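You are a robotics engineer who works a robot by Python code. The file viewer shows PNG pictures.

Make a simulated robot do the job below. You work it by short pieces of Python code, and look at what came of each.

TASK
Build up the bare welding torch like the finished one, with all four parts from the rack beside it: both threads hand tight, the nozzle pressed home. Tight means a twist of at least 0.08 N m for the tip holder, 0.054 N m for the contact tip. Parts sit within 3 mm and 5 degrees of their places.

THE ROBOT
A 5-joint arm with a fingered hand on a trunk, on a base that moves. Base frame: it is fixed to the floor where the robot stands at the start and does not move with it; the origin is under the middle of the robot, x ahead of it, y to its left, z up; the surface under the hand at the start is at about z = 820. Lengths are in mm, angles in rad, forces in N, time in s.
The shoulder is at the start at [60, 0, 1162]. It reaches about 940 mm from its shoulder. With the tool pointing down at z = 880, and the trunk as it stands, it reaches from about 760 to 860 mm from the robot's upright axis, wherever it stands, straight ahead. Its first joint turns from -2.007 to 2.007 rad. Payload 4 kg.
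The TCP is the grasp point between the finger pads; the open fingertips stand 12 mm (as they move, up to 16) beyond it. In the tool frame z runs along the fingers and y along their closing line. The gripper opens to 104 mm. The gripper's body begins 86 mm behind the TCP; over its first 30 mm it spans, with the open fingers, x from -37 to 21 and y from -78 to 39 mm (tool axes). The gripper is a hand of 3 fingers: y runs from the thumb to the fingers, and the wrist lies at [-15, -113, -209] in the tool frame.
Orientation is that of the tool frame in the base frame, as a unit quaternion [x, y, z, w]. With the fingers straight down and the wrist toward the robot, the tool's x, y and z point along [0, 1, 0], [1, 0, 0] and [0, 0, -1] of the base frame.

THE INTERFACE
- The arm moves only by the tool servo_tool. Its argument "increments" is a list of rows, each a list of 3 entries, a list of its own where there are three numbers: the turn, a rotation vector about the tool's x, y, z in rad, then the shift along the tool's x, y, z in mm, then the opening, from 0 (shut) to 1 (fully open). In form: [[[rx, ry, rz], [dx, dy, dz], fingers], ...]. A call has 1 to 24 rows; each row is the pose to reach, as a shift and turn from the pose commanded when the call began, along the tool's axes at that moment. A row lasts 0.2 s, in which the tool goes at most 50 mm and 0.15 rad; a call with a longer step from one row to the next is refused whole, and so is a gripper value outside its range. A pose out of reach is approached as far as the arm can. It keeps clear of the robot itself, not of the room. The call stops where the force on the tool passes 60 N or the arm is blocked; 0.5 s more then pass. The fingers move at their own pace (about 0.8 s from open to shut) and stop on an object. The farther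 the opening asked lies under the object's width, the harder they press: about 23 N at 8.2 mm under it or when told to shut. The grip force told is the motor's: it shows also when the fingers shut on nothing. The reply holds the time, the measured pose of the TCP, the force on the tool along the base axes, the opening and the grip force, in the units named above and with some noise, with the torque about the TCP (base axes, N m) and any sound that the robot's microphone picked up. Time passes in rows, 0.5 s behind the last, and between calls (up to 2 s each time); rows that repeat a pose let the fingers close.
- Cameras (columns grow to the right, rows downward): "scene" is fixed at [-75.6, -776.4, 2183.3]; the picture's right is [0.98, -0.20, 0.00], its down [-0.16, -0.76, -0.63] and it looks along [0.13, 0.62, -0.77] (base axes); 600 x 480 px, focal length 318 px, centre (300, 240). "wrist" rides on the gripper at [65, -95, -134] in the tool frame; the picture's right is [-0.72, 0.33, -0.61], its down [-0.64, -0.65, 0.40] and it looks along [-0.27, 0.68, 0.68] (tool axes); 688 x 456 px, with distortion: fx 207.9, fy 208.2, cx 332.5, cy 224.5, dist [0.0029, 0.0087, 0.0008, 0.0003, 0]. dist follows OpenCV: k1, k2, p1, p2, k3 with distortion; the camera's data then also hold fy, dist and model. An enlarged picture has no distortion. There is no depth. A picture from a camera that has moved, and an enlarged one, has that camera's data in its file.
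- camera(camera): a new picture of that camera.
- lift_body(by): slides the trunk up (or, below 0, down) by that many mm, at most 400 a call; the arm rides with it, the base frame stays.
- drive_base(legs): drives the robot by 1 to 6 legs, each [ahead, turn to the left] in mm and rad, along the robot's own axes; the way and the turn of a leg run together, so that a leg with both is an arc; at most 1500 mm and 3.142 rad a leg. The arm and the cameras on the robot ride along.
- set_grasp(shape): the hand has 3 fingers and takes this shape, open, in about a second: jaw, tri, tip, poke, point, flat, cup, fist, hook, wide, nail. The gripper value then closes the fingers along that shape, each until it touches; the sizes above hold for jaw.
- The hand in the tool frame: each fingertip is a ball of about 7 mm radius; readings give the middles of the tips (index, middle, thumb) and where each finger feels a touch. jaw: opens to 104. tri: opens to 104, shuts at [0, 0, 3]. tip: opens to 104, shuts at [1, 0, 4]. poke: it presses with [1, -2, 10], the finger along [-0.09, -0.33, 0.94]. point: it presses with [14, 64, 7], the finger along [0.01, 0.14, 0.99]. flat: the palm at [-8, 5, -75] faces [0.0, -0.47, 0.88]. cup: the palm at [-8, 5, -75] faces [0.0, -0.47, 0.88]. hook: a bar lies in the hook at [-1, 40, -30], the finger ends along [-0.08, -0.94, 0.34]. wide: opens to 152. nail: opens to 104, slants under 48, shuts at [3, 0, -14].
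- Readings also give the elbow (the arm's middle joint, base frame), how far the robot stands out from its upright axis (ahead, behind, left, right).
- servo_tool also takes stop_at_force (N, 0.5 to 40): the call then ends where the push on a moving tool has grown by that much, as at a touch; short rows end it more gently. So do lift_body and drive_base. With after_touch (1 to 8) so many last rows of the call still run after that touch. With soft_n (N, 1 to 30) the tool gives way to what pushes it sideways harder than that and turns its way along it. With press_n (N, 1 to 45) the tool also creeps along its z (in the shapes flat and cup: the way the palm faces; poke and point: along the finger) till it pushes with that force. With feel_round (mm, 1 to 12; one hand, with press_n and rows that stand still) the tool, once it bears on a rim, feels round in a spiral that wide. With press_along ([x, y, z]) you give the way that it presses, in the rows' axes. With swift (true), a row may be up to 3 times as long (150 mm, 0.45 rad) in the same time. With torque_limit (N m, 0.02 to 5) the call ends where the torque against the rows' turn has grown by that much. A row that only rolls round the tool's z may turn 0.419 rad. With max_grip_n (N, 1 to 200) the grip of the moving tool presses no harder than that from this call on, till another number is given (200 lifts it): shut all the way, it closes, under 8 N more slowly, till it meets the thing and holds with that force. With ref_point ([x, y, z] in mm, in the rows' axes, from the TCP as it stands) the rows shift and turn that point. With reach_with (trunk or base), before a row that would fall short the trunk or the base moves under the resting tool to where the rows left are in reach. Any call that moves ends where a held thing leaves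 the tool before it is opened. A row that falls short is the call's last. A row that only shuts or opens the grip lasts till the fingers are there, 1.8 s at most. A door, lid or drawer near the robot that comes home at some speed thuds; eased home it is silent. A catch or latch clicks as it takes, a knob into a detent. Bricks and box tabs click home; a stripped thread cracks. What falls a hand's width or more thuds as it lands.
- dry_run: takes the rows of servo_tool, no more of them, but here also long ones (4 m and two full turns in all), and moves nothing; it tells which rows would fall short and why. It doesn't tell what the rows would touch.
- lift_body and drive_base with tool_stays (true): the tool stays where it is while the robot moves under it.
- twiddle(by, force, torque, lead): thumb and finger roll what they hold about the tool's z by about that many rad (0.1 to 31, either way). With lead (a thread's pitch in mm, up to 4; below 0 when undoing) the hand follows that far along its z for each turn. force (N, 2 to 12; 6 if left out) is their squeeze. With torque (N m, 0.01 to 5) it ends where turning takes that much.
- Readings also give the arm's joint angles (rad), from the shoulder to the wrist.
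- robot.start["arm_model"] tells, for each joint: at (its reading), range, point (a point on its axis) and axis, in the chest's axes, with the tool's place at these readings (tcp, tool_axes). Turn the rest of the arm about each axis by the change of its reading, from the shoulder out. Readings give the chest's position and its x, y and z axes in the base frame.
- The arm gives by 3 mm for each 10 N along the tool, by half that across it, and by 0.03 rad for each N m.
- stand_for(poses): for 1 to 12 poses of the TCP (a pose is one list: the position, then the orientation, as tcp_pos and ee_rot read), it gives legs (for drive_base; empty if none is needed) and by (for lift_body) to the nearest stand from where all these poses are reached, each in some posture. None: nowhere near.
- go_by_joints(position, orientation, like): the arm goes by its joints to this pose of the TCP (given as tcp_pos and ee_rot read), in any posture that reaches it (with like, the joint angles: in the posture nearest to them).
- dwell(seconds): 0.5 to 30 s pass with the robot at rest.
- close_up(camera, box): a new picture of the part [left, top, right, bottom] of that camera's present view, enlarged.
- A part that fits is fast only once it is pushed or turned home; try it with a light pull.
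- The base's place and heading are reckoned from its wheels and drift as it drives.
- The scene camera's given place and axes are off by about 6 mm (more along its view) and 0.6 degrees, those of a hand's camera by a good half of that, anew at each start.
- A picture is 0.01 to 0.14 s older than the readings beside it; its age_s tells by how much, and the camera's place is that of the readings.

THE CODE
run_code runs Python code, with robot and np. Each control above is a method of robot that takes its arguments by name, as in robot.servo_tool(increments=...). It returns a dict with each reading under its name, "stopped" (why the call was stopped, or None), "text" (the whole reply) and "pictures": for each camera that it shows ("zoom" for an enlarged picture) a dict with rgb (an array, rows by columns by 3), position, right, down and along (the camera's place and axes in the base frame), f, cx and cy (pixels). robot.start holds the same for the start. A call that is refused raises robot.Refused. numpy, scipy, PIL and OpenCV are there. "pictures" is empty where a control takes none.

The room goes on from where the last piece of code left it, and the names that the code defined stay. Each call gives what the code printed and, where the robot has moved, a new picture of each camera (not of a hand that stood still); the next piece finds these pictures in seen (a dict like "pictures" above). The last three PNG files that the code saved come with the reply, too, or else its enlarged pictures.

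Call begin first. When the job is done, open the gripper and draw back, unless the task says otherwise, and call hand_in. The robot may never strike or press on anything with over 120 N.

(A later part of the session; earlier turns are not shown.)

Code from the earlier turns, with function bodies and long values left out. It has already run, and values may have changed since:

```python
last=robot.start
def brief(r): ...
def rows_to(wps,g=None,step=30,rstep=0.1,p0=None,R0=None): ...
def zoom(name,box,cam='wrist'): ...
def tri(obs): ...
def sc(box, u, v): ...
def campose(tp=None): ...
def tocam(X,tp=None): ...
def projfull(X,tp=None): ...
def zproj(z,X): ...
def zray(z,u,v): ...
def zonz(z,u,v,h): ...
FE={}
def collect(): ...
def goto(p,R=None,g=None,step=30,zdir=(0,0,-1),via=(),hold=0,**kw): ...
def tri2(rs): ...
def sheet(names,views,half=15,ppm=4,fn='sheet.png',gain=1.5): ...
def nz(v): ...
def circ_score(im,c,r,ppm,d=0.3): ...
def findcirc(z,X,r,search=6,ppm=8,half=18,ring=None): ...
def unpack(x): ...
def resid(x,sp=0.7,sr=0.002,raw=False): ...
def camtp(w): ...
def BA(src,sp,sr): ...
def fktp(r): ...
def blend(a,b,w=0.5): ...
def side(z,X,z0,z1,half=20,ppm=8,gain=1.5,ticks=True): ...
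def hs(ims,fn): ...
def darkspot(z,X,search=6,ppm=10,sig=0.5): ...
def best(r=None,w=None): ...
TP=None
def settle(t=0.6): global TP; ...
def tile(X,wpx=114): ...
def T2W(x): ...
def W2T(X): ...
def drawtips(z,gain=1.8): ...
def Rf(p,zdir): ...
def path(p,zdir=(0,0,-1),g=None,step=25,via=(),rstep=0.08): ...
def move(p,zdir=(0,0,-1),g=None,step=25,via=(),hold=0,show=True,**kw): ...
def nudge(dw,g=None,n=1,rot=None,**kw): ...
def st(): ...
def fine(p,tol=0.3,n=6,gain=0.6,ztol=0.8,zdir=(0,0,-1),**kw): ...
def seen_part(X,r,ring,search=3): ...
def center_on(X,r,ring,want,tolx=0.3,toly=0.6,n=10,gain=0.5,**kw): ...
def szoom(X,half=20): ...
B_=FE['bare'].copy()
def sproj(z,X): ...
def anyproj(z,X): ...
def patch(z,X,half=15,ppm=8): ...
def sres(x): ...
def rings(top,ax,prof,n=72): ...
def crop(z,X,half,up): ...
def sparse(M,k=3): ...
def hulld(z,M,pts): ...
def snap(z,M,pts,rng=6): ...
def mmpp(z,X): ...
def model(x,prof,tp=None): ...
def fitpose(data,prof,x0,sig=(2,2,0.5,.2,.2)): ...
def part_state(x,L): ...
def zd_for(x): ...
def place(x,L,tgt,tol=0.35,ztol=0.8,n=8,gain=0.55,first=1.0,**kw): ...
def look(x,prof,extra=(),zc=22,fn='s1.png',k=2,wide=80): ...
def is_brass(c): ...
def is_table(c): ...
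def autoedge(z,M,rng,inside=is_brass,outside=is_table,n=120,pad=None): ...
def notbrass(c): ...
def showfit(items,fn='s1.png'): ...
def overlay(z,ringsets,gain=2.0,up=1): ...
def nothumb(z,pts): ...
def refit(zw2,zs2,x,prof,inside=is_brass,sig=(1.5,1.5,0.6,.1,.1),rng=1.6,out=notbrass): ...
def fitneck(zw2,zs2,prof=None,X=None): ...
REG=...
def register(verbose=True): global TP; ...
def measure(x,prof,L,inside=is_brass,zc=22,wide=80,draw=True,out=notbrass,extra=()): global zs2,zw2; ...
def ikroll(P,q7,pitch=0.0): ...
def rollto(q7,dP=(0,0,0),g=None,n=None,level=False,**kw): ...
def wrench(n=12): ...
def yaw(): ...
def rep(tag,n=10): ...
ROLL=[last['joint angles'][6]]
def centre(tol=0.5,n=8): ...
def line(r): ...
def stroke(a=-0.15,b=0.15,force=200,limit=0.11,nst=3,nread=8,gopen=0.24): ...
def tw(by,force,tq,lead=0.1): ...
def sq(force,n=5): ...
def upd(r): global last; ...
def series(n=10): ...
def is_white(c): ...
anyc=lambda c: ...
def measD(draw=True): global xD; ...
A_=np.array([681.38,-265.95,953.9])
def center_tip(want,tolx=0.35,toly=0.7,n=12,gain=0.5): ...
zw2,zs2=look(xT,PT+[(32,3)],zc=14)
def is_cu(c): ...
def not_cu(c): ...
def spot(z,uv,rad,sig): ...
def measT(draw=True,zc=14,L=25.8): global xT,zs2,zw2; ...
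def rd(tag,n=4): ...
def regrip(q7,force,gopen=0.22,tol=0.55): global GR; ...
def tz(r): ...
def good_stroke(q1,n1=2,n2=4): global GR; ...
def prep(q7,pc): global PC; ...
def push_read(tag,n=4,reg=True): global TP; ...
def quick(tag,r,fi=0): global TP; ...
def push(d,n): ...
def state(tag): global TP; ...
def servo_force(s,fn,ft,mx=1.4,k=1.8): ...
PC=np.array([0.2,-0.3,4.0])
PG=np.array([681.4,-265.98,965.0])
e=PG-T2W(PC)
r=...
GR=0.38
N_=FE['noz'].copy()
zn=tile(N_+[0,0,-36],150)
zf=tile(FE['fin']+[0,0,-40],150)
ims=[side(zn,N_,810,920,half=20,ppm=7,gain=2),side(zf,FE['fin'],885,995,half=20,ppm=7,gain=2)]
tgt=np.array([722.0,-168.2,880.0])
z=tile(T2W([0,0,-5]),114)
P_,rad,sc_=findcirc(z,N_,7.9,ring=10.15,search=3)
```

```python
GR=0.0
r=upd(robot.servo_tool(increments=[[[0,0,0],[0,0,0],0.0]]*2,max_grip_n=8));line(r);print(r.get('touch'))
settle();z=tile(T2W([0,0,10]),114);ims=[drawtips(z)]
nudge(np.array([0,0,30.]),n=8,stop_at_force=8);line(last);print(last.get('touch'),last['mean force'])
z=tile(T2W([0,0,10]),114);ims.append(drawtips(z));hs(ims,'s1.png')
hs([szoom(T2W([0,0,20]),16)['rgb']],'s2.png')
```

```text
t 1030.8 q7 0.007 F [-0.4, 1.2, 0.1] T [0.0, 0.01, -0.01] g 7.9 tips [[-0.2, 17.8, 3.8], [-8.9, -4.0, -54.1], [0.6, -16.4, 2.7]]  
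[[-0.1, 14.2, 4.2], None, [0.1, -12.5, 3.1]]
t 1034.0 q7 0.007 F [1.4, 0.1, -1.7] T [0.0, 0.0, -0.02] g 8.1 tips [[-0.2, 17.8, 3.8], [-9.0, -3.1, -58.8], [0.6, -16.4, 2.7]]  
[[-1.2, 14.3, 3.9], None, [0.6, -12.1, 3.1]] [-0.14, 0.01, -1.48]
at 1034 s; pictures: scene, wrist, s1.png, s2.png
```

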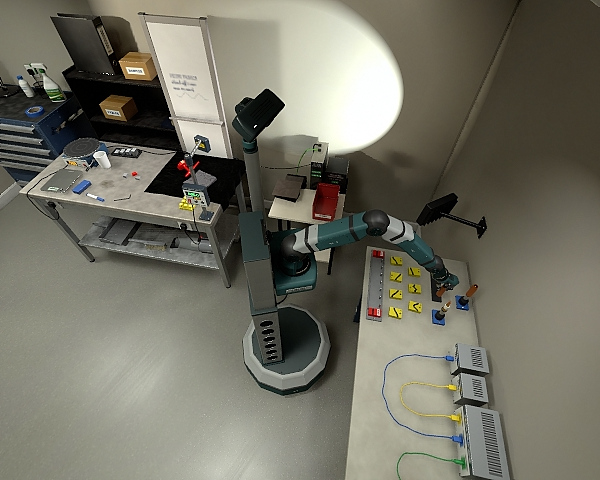

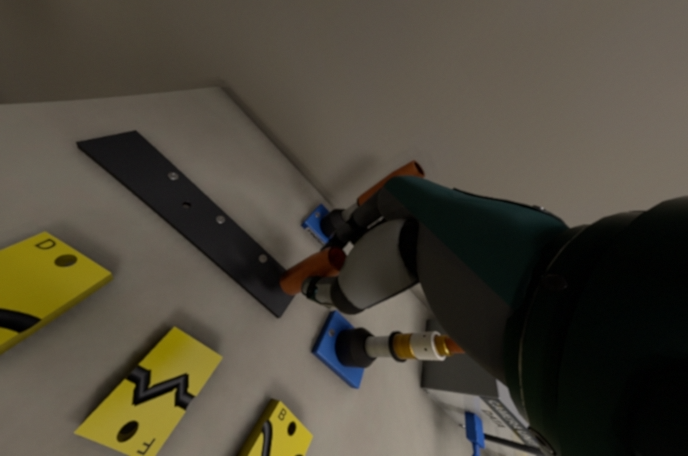

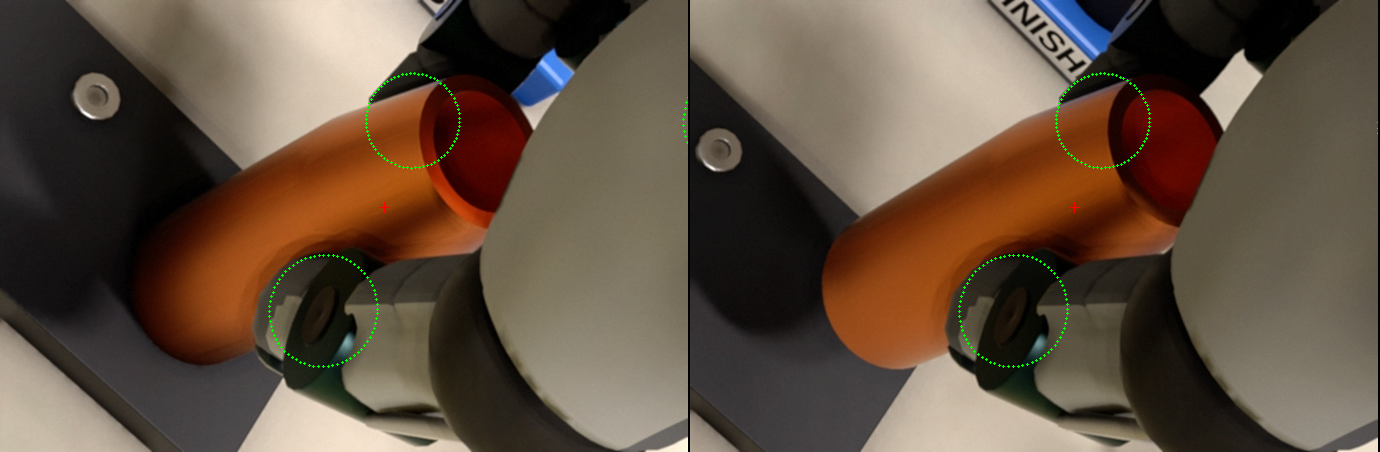

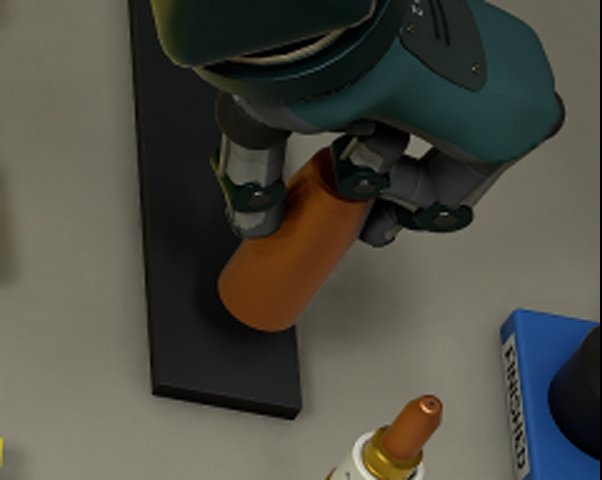

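```python
move([722,-168.3,1046],step=14);line(last)
move([B_[0],B_[1],1046],step=12);line(last);print(last.get('touch'),last['mean force'])
PNZ=[(0,10.15),(24,12.9),(73.0,12.9),(73.3,12.6)]
xN=np.array([0.3,1.2,-21.8,0,-0.02])
def measN(draw=True,zc=24,L=73.3,rng=1.8):
    global xN,zw2,zs2
    register(False)
    zw=tile(T2W([0,0,zc]),114);zs=szoom(T2W([0,0,zc]),16)
    zs2=crop(zs,T2W([0,0,zc]),160,2.3);zw2=crop(zw,T2W([0,0,zc-8]),226,736/452)
    x0=xN.copy();x=x0.copy()
    for it in range(3):
        M=model(x,PNZ)
        pw=nothumb(zw2,autoedge(zw2,M,rng if it==0 else 0.9,is_cu,not_cu,n=160));ps=nothumb(zs2,autoedge(zs2,M,rng if it==0 else 1.0,is_cu,not_cu,n=160))
        # drop edges near the hidden top
        tp_=T2W(x[:3]);ps=ps[np.linalg.norm(ps-sproj(zs2,tp_),axis=1)*mmpp(zs2,tp_)>13]
        a=zproj(zw2,tp_);pw=pw[pw[:,0]<a[0]-10]
        x,f_=fitpose([(zw2,pw,0.12),(zs2,ps,0.25)],PNZ,x0,(1.5,1.5,0.6,.1,.1))
    xN=x;b,ax=part_state(x,L)
    print('x',x,len(pw),len(ps),'res',np.median(np.abs(f_)).round(2),'end rel',(b-A_*[1,1,0]).round(2),'axis',ax.round(3),'F',last.get('mean force'))
    if draw:showfit([(zw2,[sparse(model(x,PNZ),4)],[pw],1.8),(zs2,[sparse(model(x,PNZ),4)],[ps],1.3)])
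    return b,ax
b,ax=measN(rng=2.5);b,ax=measN()
```

```text
at [ 721.75 -167.54 1045.97] err [-0.25  0.76 -0.03] z [-0.006  0.001 -1.   ] F [0.3, -0.2, -1.7] w 21.6 g 8.2
t 1037.1 q7 0.0 F [0.3, -0.2, -1.7] T [0.01, 0.0, -0.01] g 8.2 tips [[-0.2, 17.8, 3.8], [-9.0, -3.1, -58.8], [0.6, -16.4, 2.7]]  
at [ 681.48 -266.48 1047.64] err [ 0.09 -0.42  1.64] z [-0.001 -0.001 -1.   ] F [-0.7, 0.2, -1.6] w 21.6 g 8.0
t 1039.8 q7 -0.002 F [-0.7, 0.2, -1.6] T [0.0, -0.01, -0.03] g 8.0 tips [[-0.2, 17.8, 3.8], [-9.0, -3.1, -58.8], [0.6, -16.4, 2.7]]  
[[-0.8, 13.7, 4.4], None, [-1.1, -12.0, 2.9]] [-0.03, -0.5, -1.29]
x [  0.649   1.94  -21.305  -0.008  -0.019] 67 87 res 0.38 end rel [  0.11  -1.58 995.61] axis [-0.022 -0.001 -1.   ] F [-0.03, -0.5, -1.29]
x [  0.71    1.86  -21.356  -0.009  -0.018] 76 86 res 0.35 end rel [  0.06  -1.64 995.71] axis [-0.022 -0.002 -1.   ] F [-0.03, -0.5, -1.29]
at 1040 s; pictures: scene, wrist, s1.png
```

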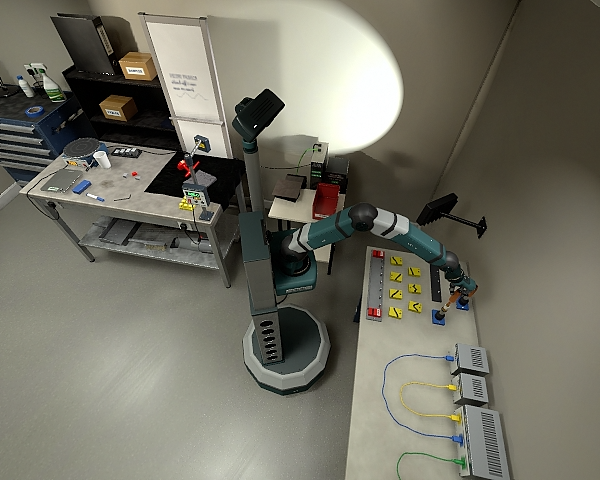

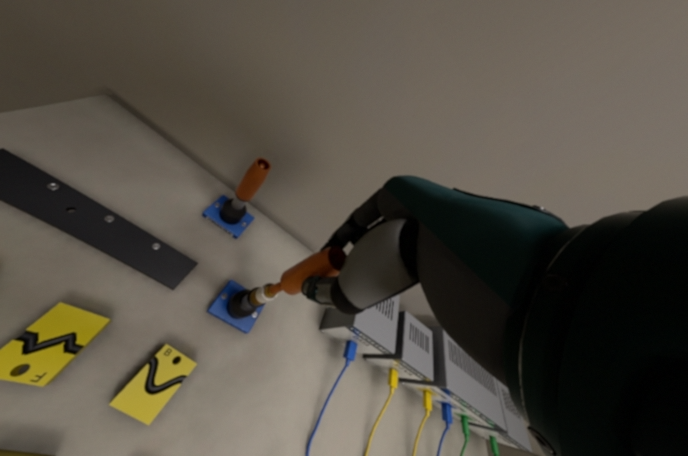

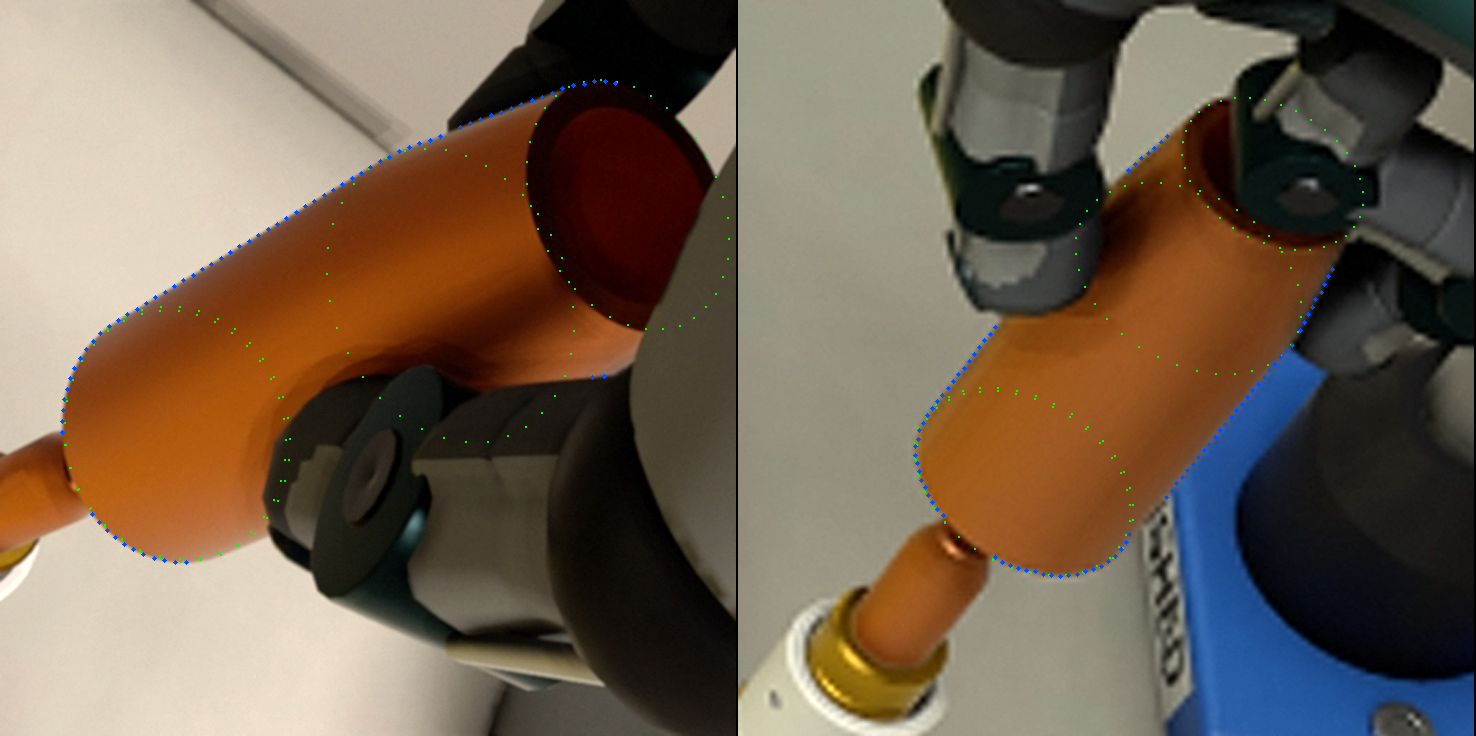

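```python
def toN(zb,gain=1.0,n=None,**kw):
    global b,ax
    e=np.r_[A_[:2],zb]-b;er=np.array([0,0,-1.])-ax
    er=er*gain*0.9 if np.linalg.norm(er)>0.012 else er*0
    d=e*[gain,gain,1.0 if abs(e[2])>2 else gain]-er*52
    nudge(d,rot=er,n=n or max(1,int(np.linalg.norm(d)/4)+1),**kw);b,ax=measN()
toN(985);toN(966,0.7,stop_at_force=4);toN(950,0.7,stop_at_force=4)
for i in range(8):
    if np.linalg.norm((A_-b)[:2])<0.4 and abs(b[2]-948.5)<1.5:break
    toN(948.5,0.55)
```

```text
x [  0.697   1.925 -21.299  -0.01   -0.019] 75 84 res 0.37 end rel [  0.97  -0.43 985.17] axis [-0.002 -0.002 -1.   ] F [-0.1, -0.25, -0.95]
x [  0.846   1.648 -21.607  -0.011  -0.018] 74 77 res 0.35 end rel [  0.05  -0.23 965.37] axis [-0.001 -0.002 -1.   ] F [-0.09, 0.09, -1.18]
x [  0.784   1.758 -21.453  -0.01   -0.019] 83 87 res 0.33 end rel [  1.05   0.2  949.48] axis [-0.002 -0.001 -1.   ] F [0.26, -0.13, -1.16]
x [  0.74    1.725 -21.643  -0.008  -0.024] 82 85 res 0.37 end rel [ -0.07   0.59 949.15] axis [-0.005  0.003 -1.   ] F [-0.22, 0.17, -1.04]
x [  0.765   1.706 -21.648  -0.009  -0.023] 82 85 res 0.38 end rel [ -0.08   0.59 949.13] axis [-0.005  0.002 -1.   ] F [0.31, -0.44, -0.91]
x [  0.906   1.836 -21.965  -0.002  -0.029] 83 85 res 0.4 end rel [ -0.26   0.23 948.9 ] axis [-0.007  0.01  -1.   ] F [0.26, 0.26, -1.17]
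at 1048 s; pictures: scene, wrist, s1.png
```

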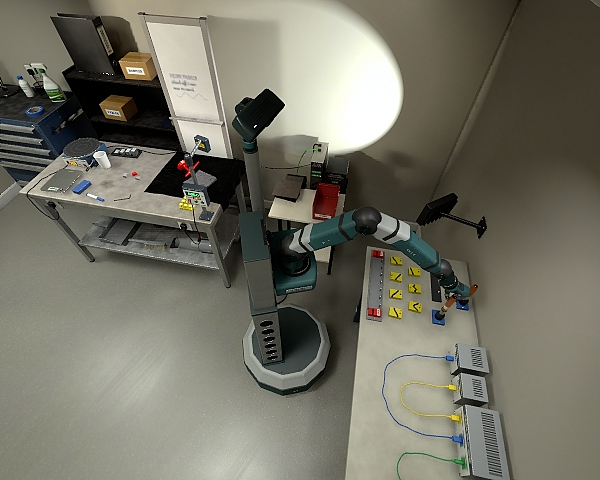

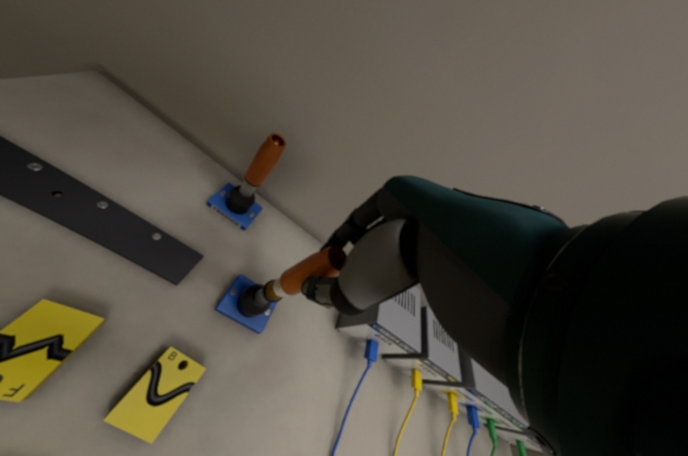

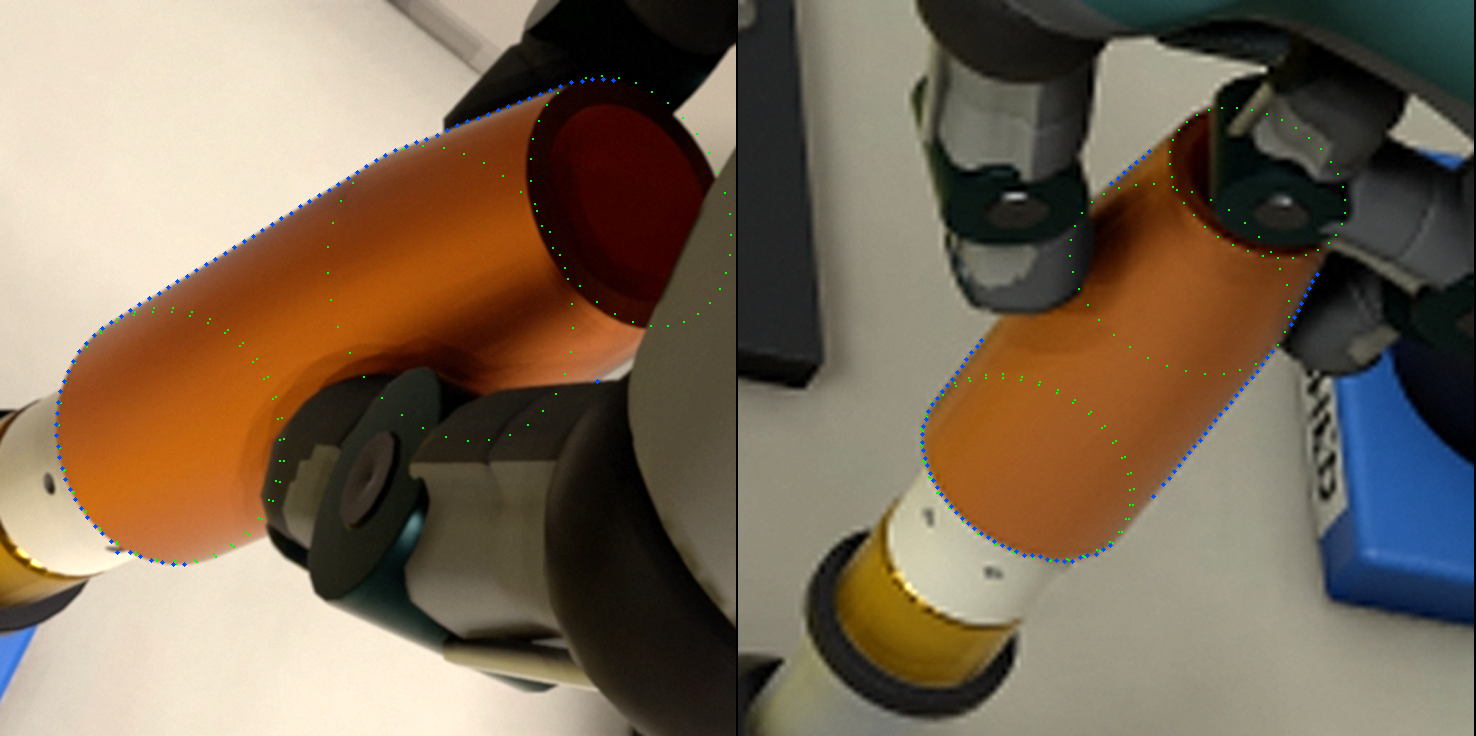

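```python
for i in range(24):
    dz=1.6 if (b[2]>943 or b[2]<929) else 3.5
    nudge((A_-b)*[0.35,0.35,0]+[0,0,-dz],n=2);b,ax=measN()
    F=last['mean force']
    if F[2]>3.0 or np.linalg.norm(F[:2])>4 or b[2]<909.3:break
```

```text
x [  1.034   1.965 -21.56    0.     -0.029] 84 86 res 0.57 end rel [ -0.41   0.63 946.5 ] axis [-0.007  0.011 -1.   ] F [0.13, 0.18, -1.31]
x [  1.087   1.866 -21.608  -0.001  -0.028] 83 88 res 0.37 end rel [ -0.21   0.61 945.8 ] axis [-0.007  0.011 -1.   ] F [0.1, 0.3, -1.01]
x [  1.065   1.31  -21.149  -0.009  -0.01 ] 82 87 res 0.37 end rel [  0.21   0.18 942.56] axis [ 0.007 -0.005 -1.   ] F [0.17, -0.15, -1.46]
x [  1.084   1.226 -21.433  -0.008  -0.01 ] 84 84 res 0.39 end rel [ -0.56   0.35 940.14] axis [ 0.007 -0.004 -1.   ] F [0.34, 0.34, -1.12]
x [  1.151   1.12  -21.494  -0.009  -0.009] 80 84 res 0.4 end rel [  0.43  -0.8  936.28] axis [ 0.007 -0.005 -1.   ] F [0.21, -0.15, -1.22]
x [  1.178   1.21  -20.958  -0.011  -0.009] 66 65 res 0.36 end rel [ -0.16  -0.75 932.49] axis [ 0.007 -0.007 -1.   ] F [0.32, 0.12, -1.29]
x [  1.132   1.13  -21.502  -0.009  -0.008] 70 80 res 0.39 end rel [ -0.39  -0.61 929.73] axis [ 0.008 -0.005 -1.   ] F [0.26, -0.25, -1.03]
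x [  1.149   1.109 -21.467  -0.009  -0.008] 68 78 res 0.39 end rel [  0.08  -0.23 926.18] axis [ 0.008 -0.006 -1.   ] F [0.06, -0.54, -1.0]
x [  1.095   1.197 -21.419  -0.009  -0.008] 65 74 res 0.38 end rel [  0.21  -0.25 924.59] axis [ 0.008 -0.006 -1.   ] F [0.15, 0.27, -1.15]
x [  1.272   1.279 -21.082  -0.015  -0.013] 63 66 res 0.37 end rel [  0.35  -0.03 922.43] axis [ 0.002 -0.009 -1.   ] F [-0.26, 0.24, -1.57]
x [  1.217   1.297 -20.865  -0.014  -0.01 ] 62 64 res 0.35 end rel [ -0.01  -0.   920.69] axis [ 0.004 -0.01  -1.   ] F [-0.23, -0.24, -1.65]
x [  1.215   1.445 -20.785  -0.016  -0.013] 64 54 res 0.35 end rel [ -0.02  -0.01 920.38] axis [ 0.002 -0.01  -1.   ] F [-0.39, 0.16, -0.81]
x [  1.264   1.365 -21.171  -0.017  -0.012] 64 61 res 0.34 end rel [ -0.06  -0.05 919.23] axis [ 0.002 -0.011 -1.   ] F [-0.36, -0.12, 1.2]
x [  1.077   2.145 -21.492  -0.016  -0.026] 64 58 res 0.36 end rel [ -0.01  -0.04 918.2 ] axis [-0.009 -0.005 -1.   ] F [0.37, -0.21, 2.86]
x [  1.039   2.393 -21.266  -0.016  -0.029] 82 62 res 0.36 end rel [ -0.14  -0.03 915.32] axis [-0.012 -0.004 -1.   ] F [0.29, -0.05, 1.8]
x [  1.099   2.231 -21.447  -0.017  -0.026] 79 64 res 0.32 end rel [ -0.04  -0.   915.04] axis [-0.011 -0.005 -1.   ] F [0.07, -0.13, 2.06]
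x [  0.84    1.358 -21.892  -0.004  -0.015] 75 71 res 0.42 end rel [ -0.04   0.1  914.13] axis [ 0.006  0.001 -1.   ] F [0.22, 0.16, 3.57]
at 1071 s; pictures: scene, wrist, s1.png
```

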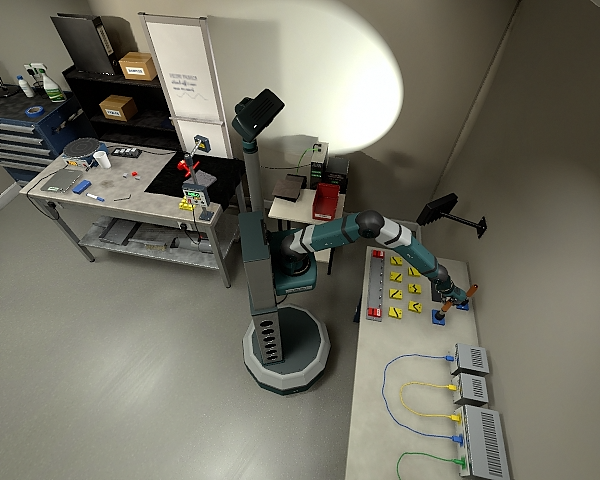

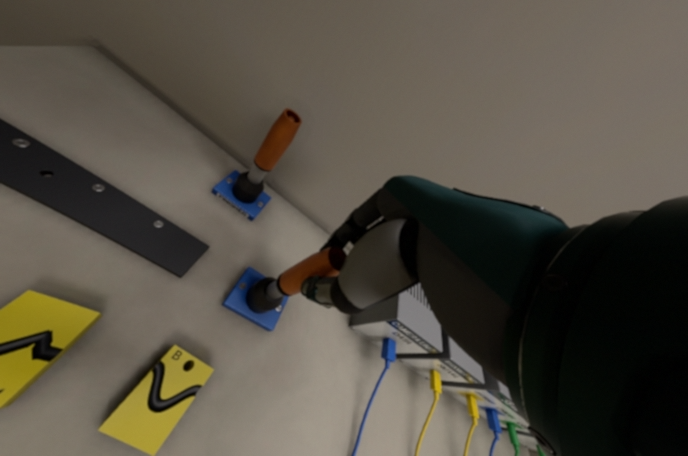

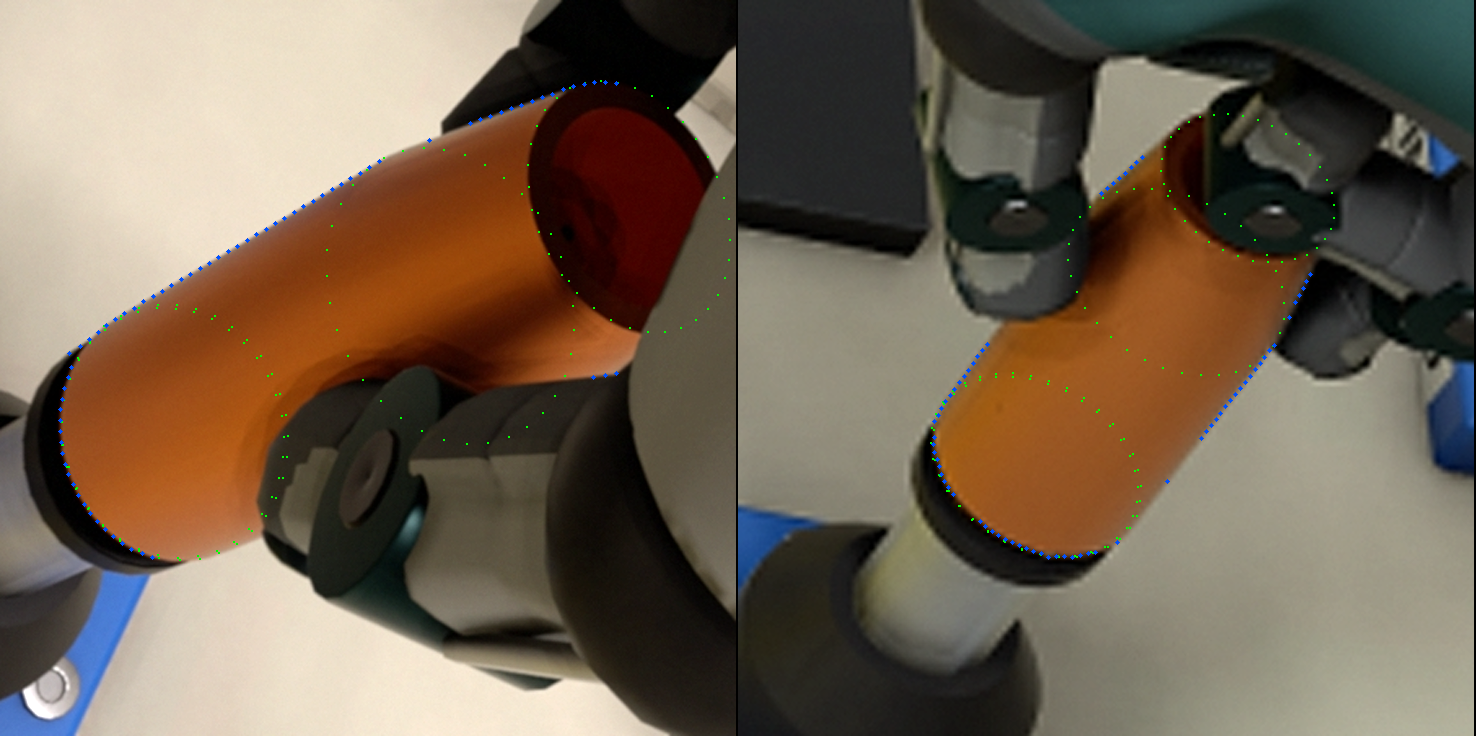

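```python
line(upd(robot.servo_tool(increments=[[[0,0,0],[0,0,0],0.0]]*2,max_grip_n=14)));settle();b,ax=measN()
for i in range(12):
    nudge(np.array([0,0,-1.5]),n=2);b,ax=measN()
    F=last['mean force'];print('   TP z %.2f'%TP[0][2],last['gripper_force'],last['fingertips'][0],last['fingertips'][2])
    if F[2]>15 or np.linalg.norm(F[:2])>6 or (b[2]<909.2 and F[2]>12):break
```

```text
t 1071.3 q7 0.012 F [-0.4, 0.0, 2.9] T [0.06, 0.02, -0.03] g 13.5 tips [[0.0, 17.2, 3.3], [-8.7, -3.0, -57.8], [0.7, -17.2, 2.7]]  
x [  0.9     1.452 -22.232  -0.004  -0.016] 76 71 res 0.45 end rel [ -0.03   0.09 914.18] axis [ 0.005  0.002 -1.   ] F [-0.29, -0.08, 3.32]
x [  0.814   1.461 -22.547  -0.     -0.017] 78 75 res 0.58 end rel [ -0.07   0.1  914.09] axis [ 0.005  0.006 -1.   ] F [0.16, 0.23, 4.17]
   TP z 964.81 13.9 [0.0, 17.2, 3.3] [0.7, -17.2, 2.7]
x [  1.318   1.783 -22.81   -0.02   -0.022] 79 80 res 0.45 end rel [ -0.05   0.1  913.38] axis [-0.006 -0.01  -1.   ] F [-0.08, -0.23, 6.74]
   TP z 963.82 14.0 [0.0, 17.2, 3.3] [0.7, -17.2, 2.7]
x [  1.679   1.886 -22.975  -0.024  -0.027] 80 86 res 0.48 end rel [ -0.08   0.04 913.05] axis [-0.012 -0.013 -1.   ] F [-0.33, -0.03, 7.91]
   TP z 963.32 14.1 [1.0, 17.3, 4.1] [0.7, -17.2, 2.7]
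x [  1.767   1.963 -23.275  -0.025  -0.031] 82 85 res 0.46 end rel [ -0.08   0.09 912.83] axis [-0.016 -0.012 -1.   ] F [-0.83, -0.17, 8.89]
   TP z 962.79 13.7 [1.0, 17.3, 4.1] [0.9, -16.6, 2.8]
x [  1.475   2.145 -23.481  -0.009  -0.037] 80 79 res 0.55 end rel [ -0.1    0.13 912.29] axis [-0.015  0.004 -1.   ] F [-0.44, 0.52, 10.86]
   TP z 962.05 14.4 [1.0, 17.3, 4.1] [0.9, -16.6, 2.8]
x [  1.602   2.221 -23.939  -0.013  -0.041] 81 75 res 0.57 end rel [ -0.12   0.12 911.93] axis [-0.019  0.003 -1.   ] F [-1.03, 0.04, 12.17]
   TP z 961.22 14.2 [1.0, 17.3, 4.1] [0.9, -16.6, 2.8]
NEW heard snap
x [  2.168   2.016 -23.421  -0.034  -0.035] 78 81 res 0.51 end rel [ -0.2   -0.05 908.38] axis [-0.022 -0.017 -1.   ] F [-0.77, -0.37, 9.49]
   TP z 958.17 14.6 [1.0, 17.3, 4.1] [0.9, -16.6, 2.8]
x [  2.065   2.051 -22.554  -0.03   -0.036] 66 64 res 0.55 end rel [ -0.19  -0.15 907.18] axis [-0.021 -0.014 -1.   ] F [-1.12, -0.28, 10.85]
   TP z 957.85 13.6 [1.0, 17.3, 4.1] [0.9, -16.6, 2.8]
x [  1.845   1.944 -22.864  -0.021  -0.035] 67 54 res 0.52 end rel [ -0.2   -0.09 907.05] axis [-0.016 -0.007 -1.   ] F [-1.36, -0.62, 12.48]
   TP z 957.42 14.2 [1.0, 17.3, 4.1] [0.9, -16.6, 2.8]
at 1083 s; pictures: scene, wrist, s1.png
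```

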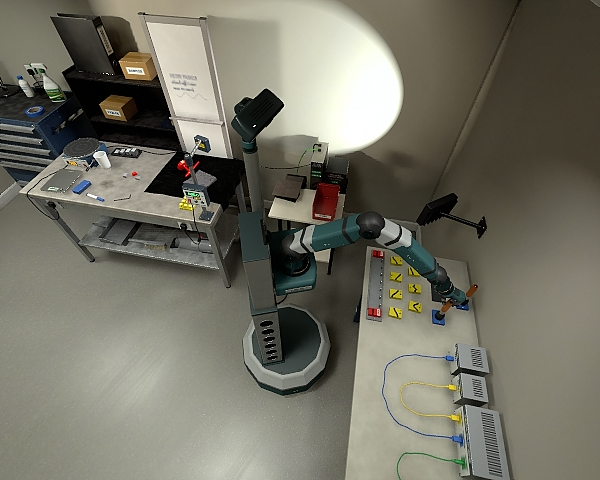

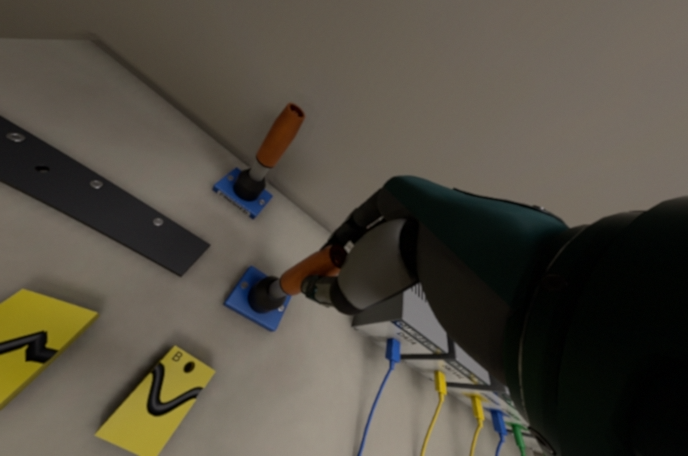

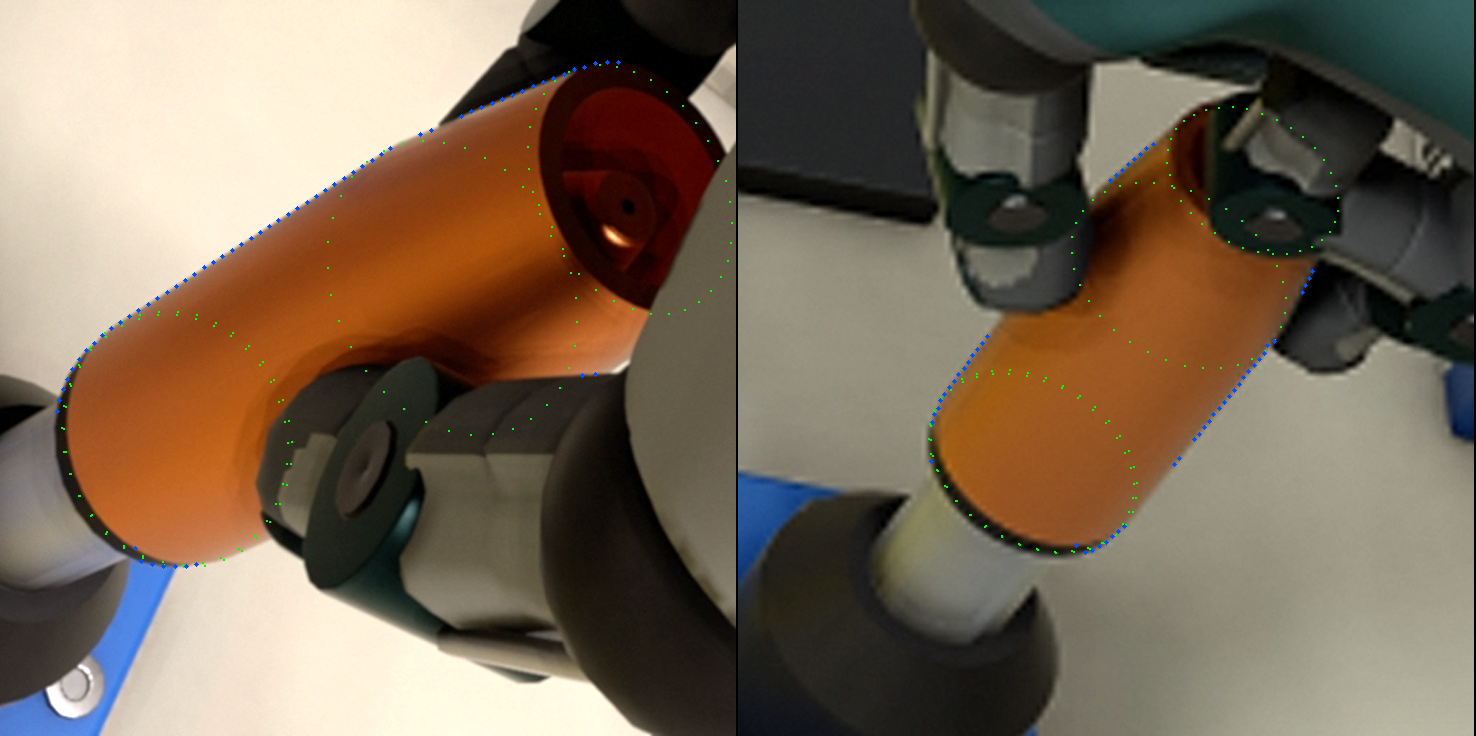

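```python
for i in range(10):
    nudge(np.array([0,0,1.5]),n=1);F=last['mean force'];print(F,TP[0][2].round(2))
    if F[2]<-2.8:break
nudge(np.array([0,0,-1.8]),n=1);print(last['mean force'])
GR=0.42
line(upd(robot.servo_tool(increments=[[[0,0,0],[0,0,0],GR]]*3,max_grip_n=200)));settle()
nudge(np.array([0,0,60.]),n=10,stop_at_force=5);line(last)
for k in ('noz','diff'):REG.pop(k,None)
rs=[];rf=[];rt=[];rtf=[]
X0=np.array([A_[0],A_[1],982.0])
for p in [None,(625,-275,1030),(660,-300,1060),(640,-225,1040)]:
    if p is not None: move(p,via=[(TP[0][0],TP[0][1],max(TP[0][2],1030))],step=20)
    settle(0.8);register()
    z=tile(X0,114);P_,rad,sc_=findcirc(z,X0,8.0,ring=10.3,search=3);print('new',P_,rad,sc_)
    if sc_>5: rs.append(zray(z,*zproj(z,P_)))
print('nozzle top',tri2(rs),'finished top',FE['fin'])
zn=tile(X0+[0,0,-42],150);zf=tile(FE['fin']+[0,0,-42],150)
hs([side(zn,X0,885,1000,half=20,ppm=7,gain=1.8),side(zf,FE['fin'],885,1000,half=20,ppm=7,gain=1.8)],'s1.png')
hs([robot.close_up(camera='scene',box=[415,255,495,335])['pictures']['zoom']['rgb']],'s2.png')
```

```text
[-0.72, -0.36, 9.29] 956.98
[-0.53, 0.42, 8.03] 958.01
[-0.15, -0.04, 5.67] 958.31
[0.59, -0.28, 3.31] 958.92
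[0.62, -0.15, 1.28] 959.22
[0.07, -0.06, -0.97] 958.53
[1.08, -0.12, -3.31] 959.38
[0.01, -1.25, 1.82]
t 1092.8 q7 0.014 F [-0.2, -0.4, 0.0] T [0.01, 0.0, -0.01] g 0.0 tips [[0.2, 29.0, 4.4], [-8.2, -3.8, -47.3], [-0.1, -30.1, 3.7]]  
t 1096.8 q7 0.012 F [0.2, 0.1, 0.1] T [0.0, -0.02, -0.04] g 0.0 tips [[0.2, 29.0, 4.4], [-8.2, -3.8, -47.3], [-0.1, -30.1, 3.7]]  
reg ['r1', 'r2', 'r3', 'b1', 'f1', 'f2'] [ 0.058 -0.786  0.228] [-0.245 -0.639 -0.936] res 0.8
new [ 681.334 -265.44   982.   ] [ 7.929 10.166] 7.942057492523756
at [ 626.16 -274.85 1029.8 ] err [ 1.16  0.15 -0.2 ] z [ 0.001 -0.001 -1.   ] F [0.7, -0.2, 0.9] w 43.6 g 0.1
reg ['r1', 'r2', 'r3', 'b1', 'f1', 'f2'] [-0.229 -0.12   0.166] [ 0.656  0.519 -0.358] res 0.7
new [ 681.259 -265.343  982.   ] [ 7.905 10.147] 7.726649959691735
at [ 657.67 -299.12 1059.17] err [-2.33  0.88 -0.83] z [-0.001 -0.001 -1.   ] F [0.1, -0.5, -0.3] w 43.6 g 0.0
reg ['r2', 'r3', 'b1', 'f1', 'f2'] [ 0.752 -0.848  0.447] [-0.128 -0.637 -0.834] res 0.7
new [ 681.381 -265.39   982.   ] [ 7.915 10.15 ] 9.065494796991455
at [ 640.02 -224.19 1038.13] err [ 0.02  0.81 -1.87] z [ 0.006 -0.    -1.   ] F [-1.1, -0.1, -1.2] w 43.6 g 0.2
reg ['r1', 'r2', 'r3', 'b1', 'f1', 'f2'] [-0.168 -0.53   0.289] [ 0.059  0.126 -0.287] res 0.4
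new [ 681.301 -265.343  982.   ] [ 7.906 10.159] 7.324525018909361
nozzle top (array([ 681.389, -265.455,  981.85 ]), [0.06, 0.05, 0.05, 0.01]) finished top [ 826.061 -218.421  981.972]
at 1106 s; pictures: scene, wrist, s1.png, s2.png
```

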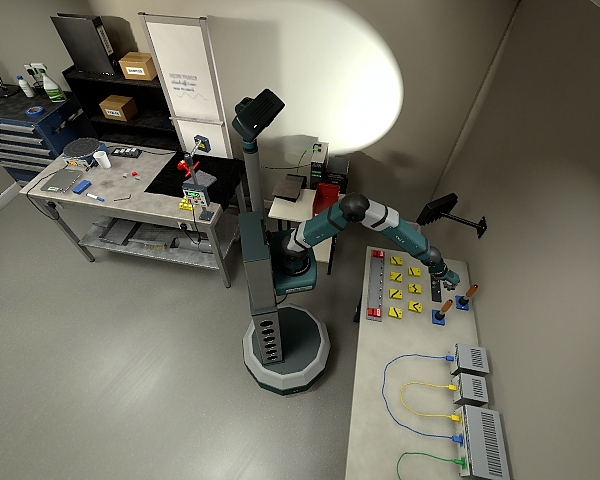

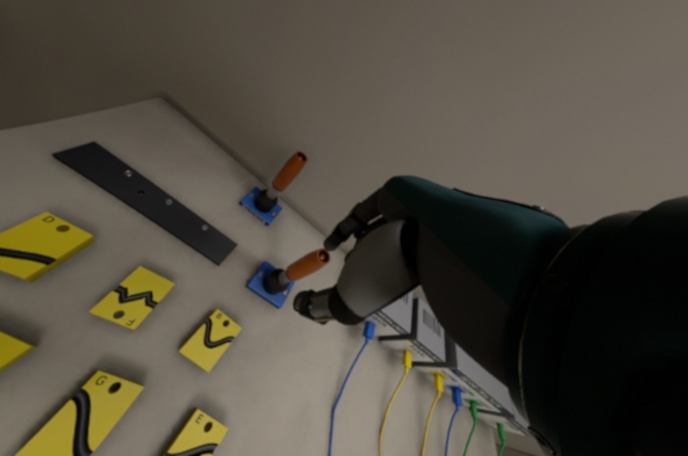

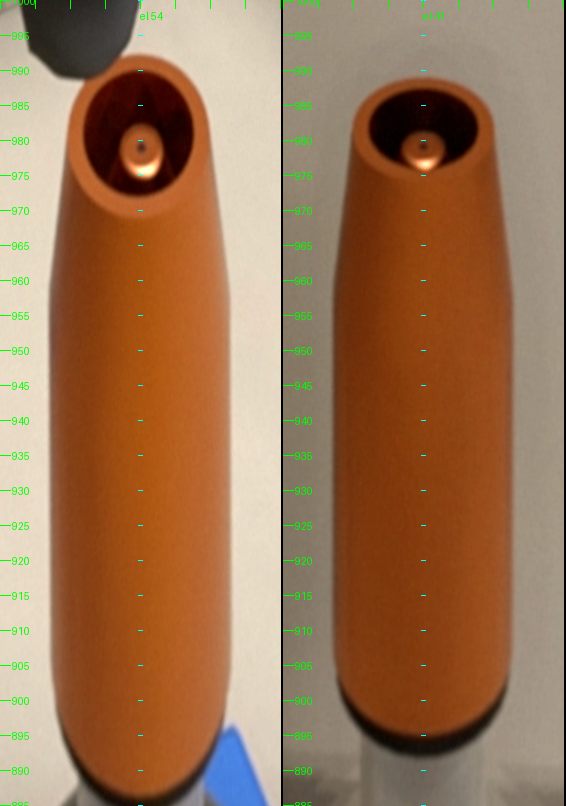

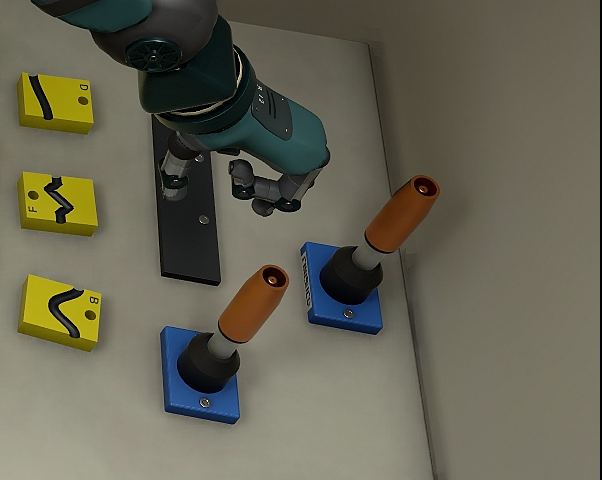

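```python
GR=1.0
move([540,-260,1110],via=[(620,-230,1090)],step=25)
z=robot.close_up(camera='scene',box=[360,235,500,345])['pictures']['zoom'];hs([z['rgb']],'s1.png');print(last['text'])
```

```text
at [ 541.08 -259.73 1112.  ] err [1.08 0.27 2.  ] z [-0.006  0.003 -1.   ] F [0.0, -0.2, -1.1] w 94.7 g 0.1
clock: 1108.4
tcp_pos: [540.9, -259.0, 1113.2]
ee_rot: [0.866, 0.501, -0.001, -0.003]
contact_force: [0.0, -0.2, -1.1]
mean force: [0.06, -0.19, 0.06]
wrist_torque: [-0.04, 0.01, 0.01]
width: 94.7
gripper_force: 0.1
shape: tip
fingertips: [[-0.2, 53.4, 3.7], [-8.2, -3.8, -47.3], [-0.3, -60.1, 1.8]]
joint angles: [0.524, 0.237, 0.0, 1.906, 0.0, 0.36, 0.0]
elbow: [160.3, -58.6, 1484.1]
trunk travel left (down, up): [-675.0, 315.0]
robot x, y, heading: [0.3, 0.6, 0.003]
stands out: [600.0, 286.0, 326.0, 326.0]
chest position: [0.2, 0.6, 1161.4]
chest axes: [[1.0, 0.0, 0.0], [0.0, 1.0, 0.0], [0.0, 0.0, 1.0]]
at 1109 s; pictures: scene, wrist, s1.png
```

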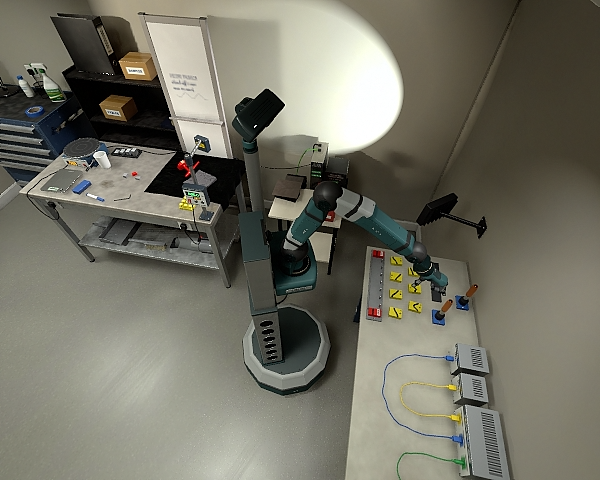

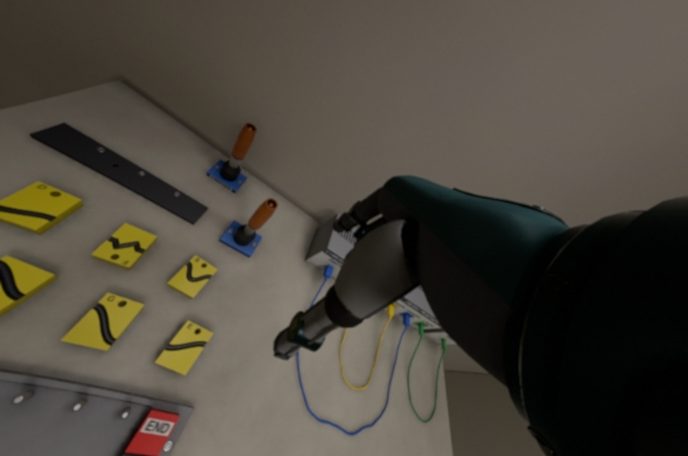

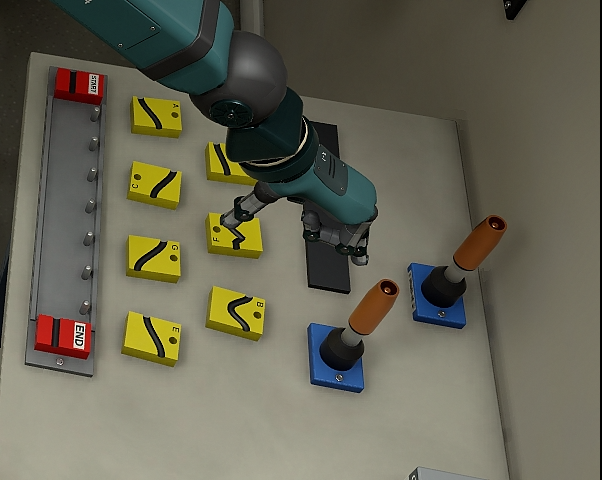

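Request:
hand_in()

```text
Handed in.
```

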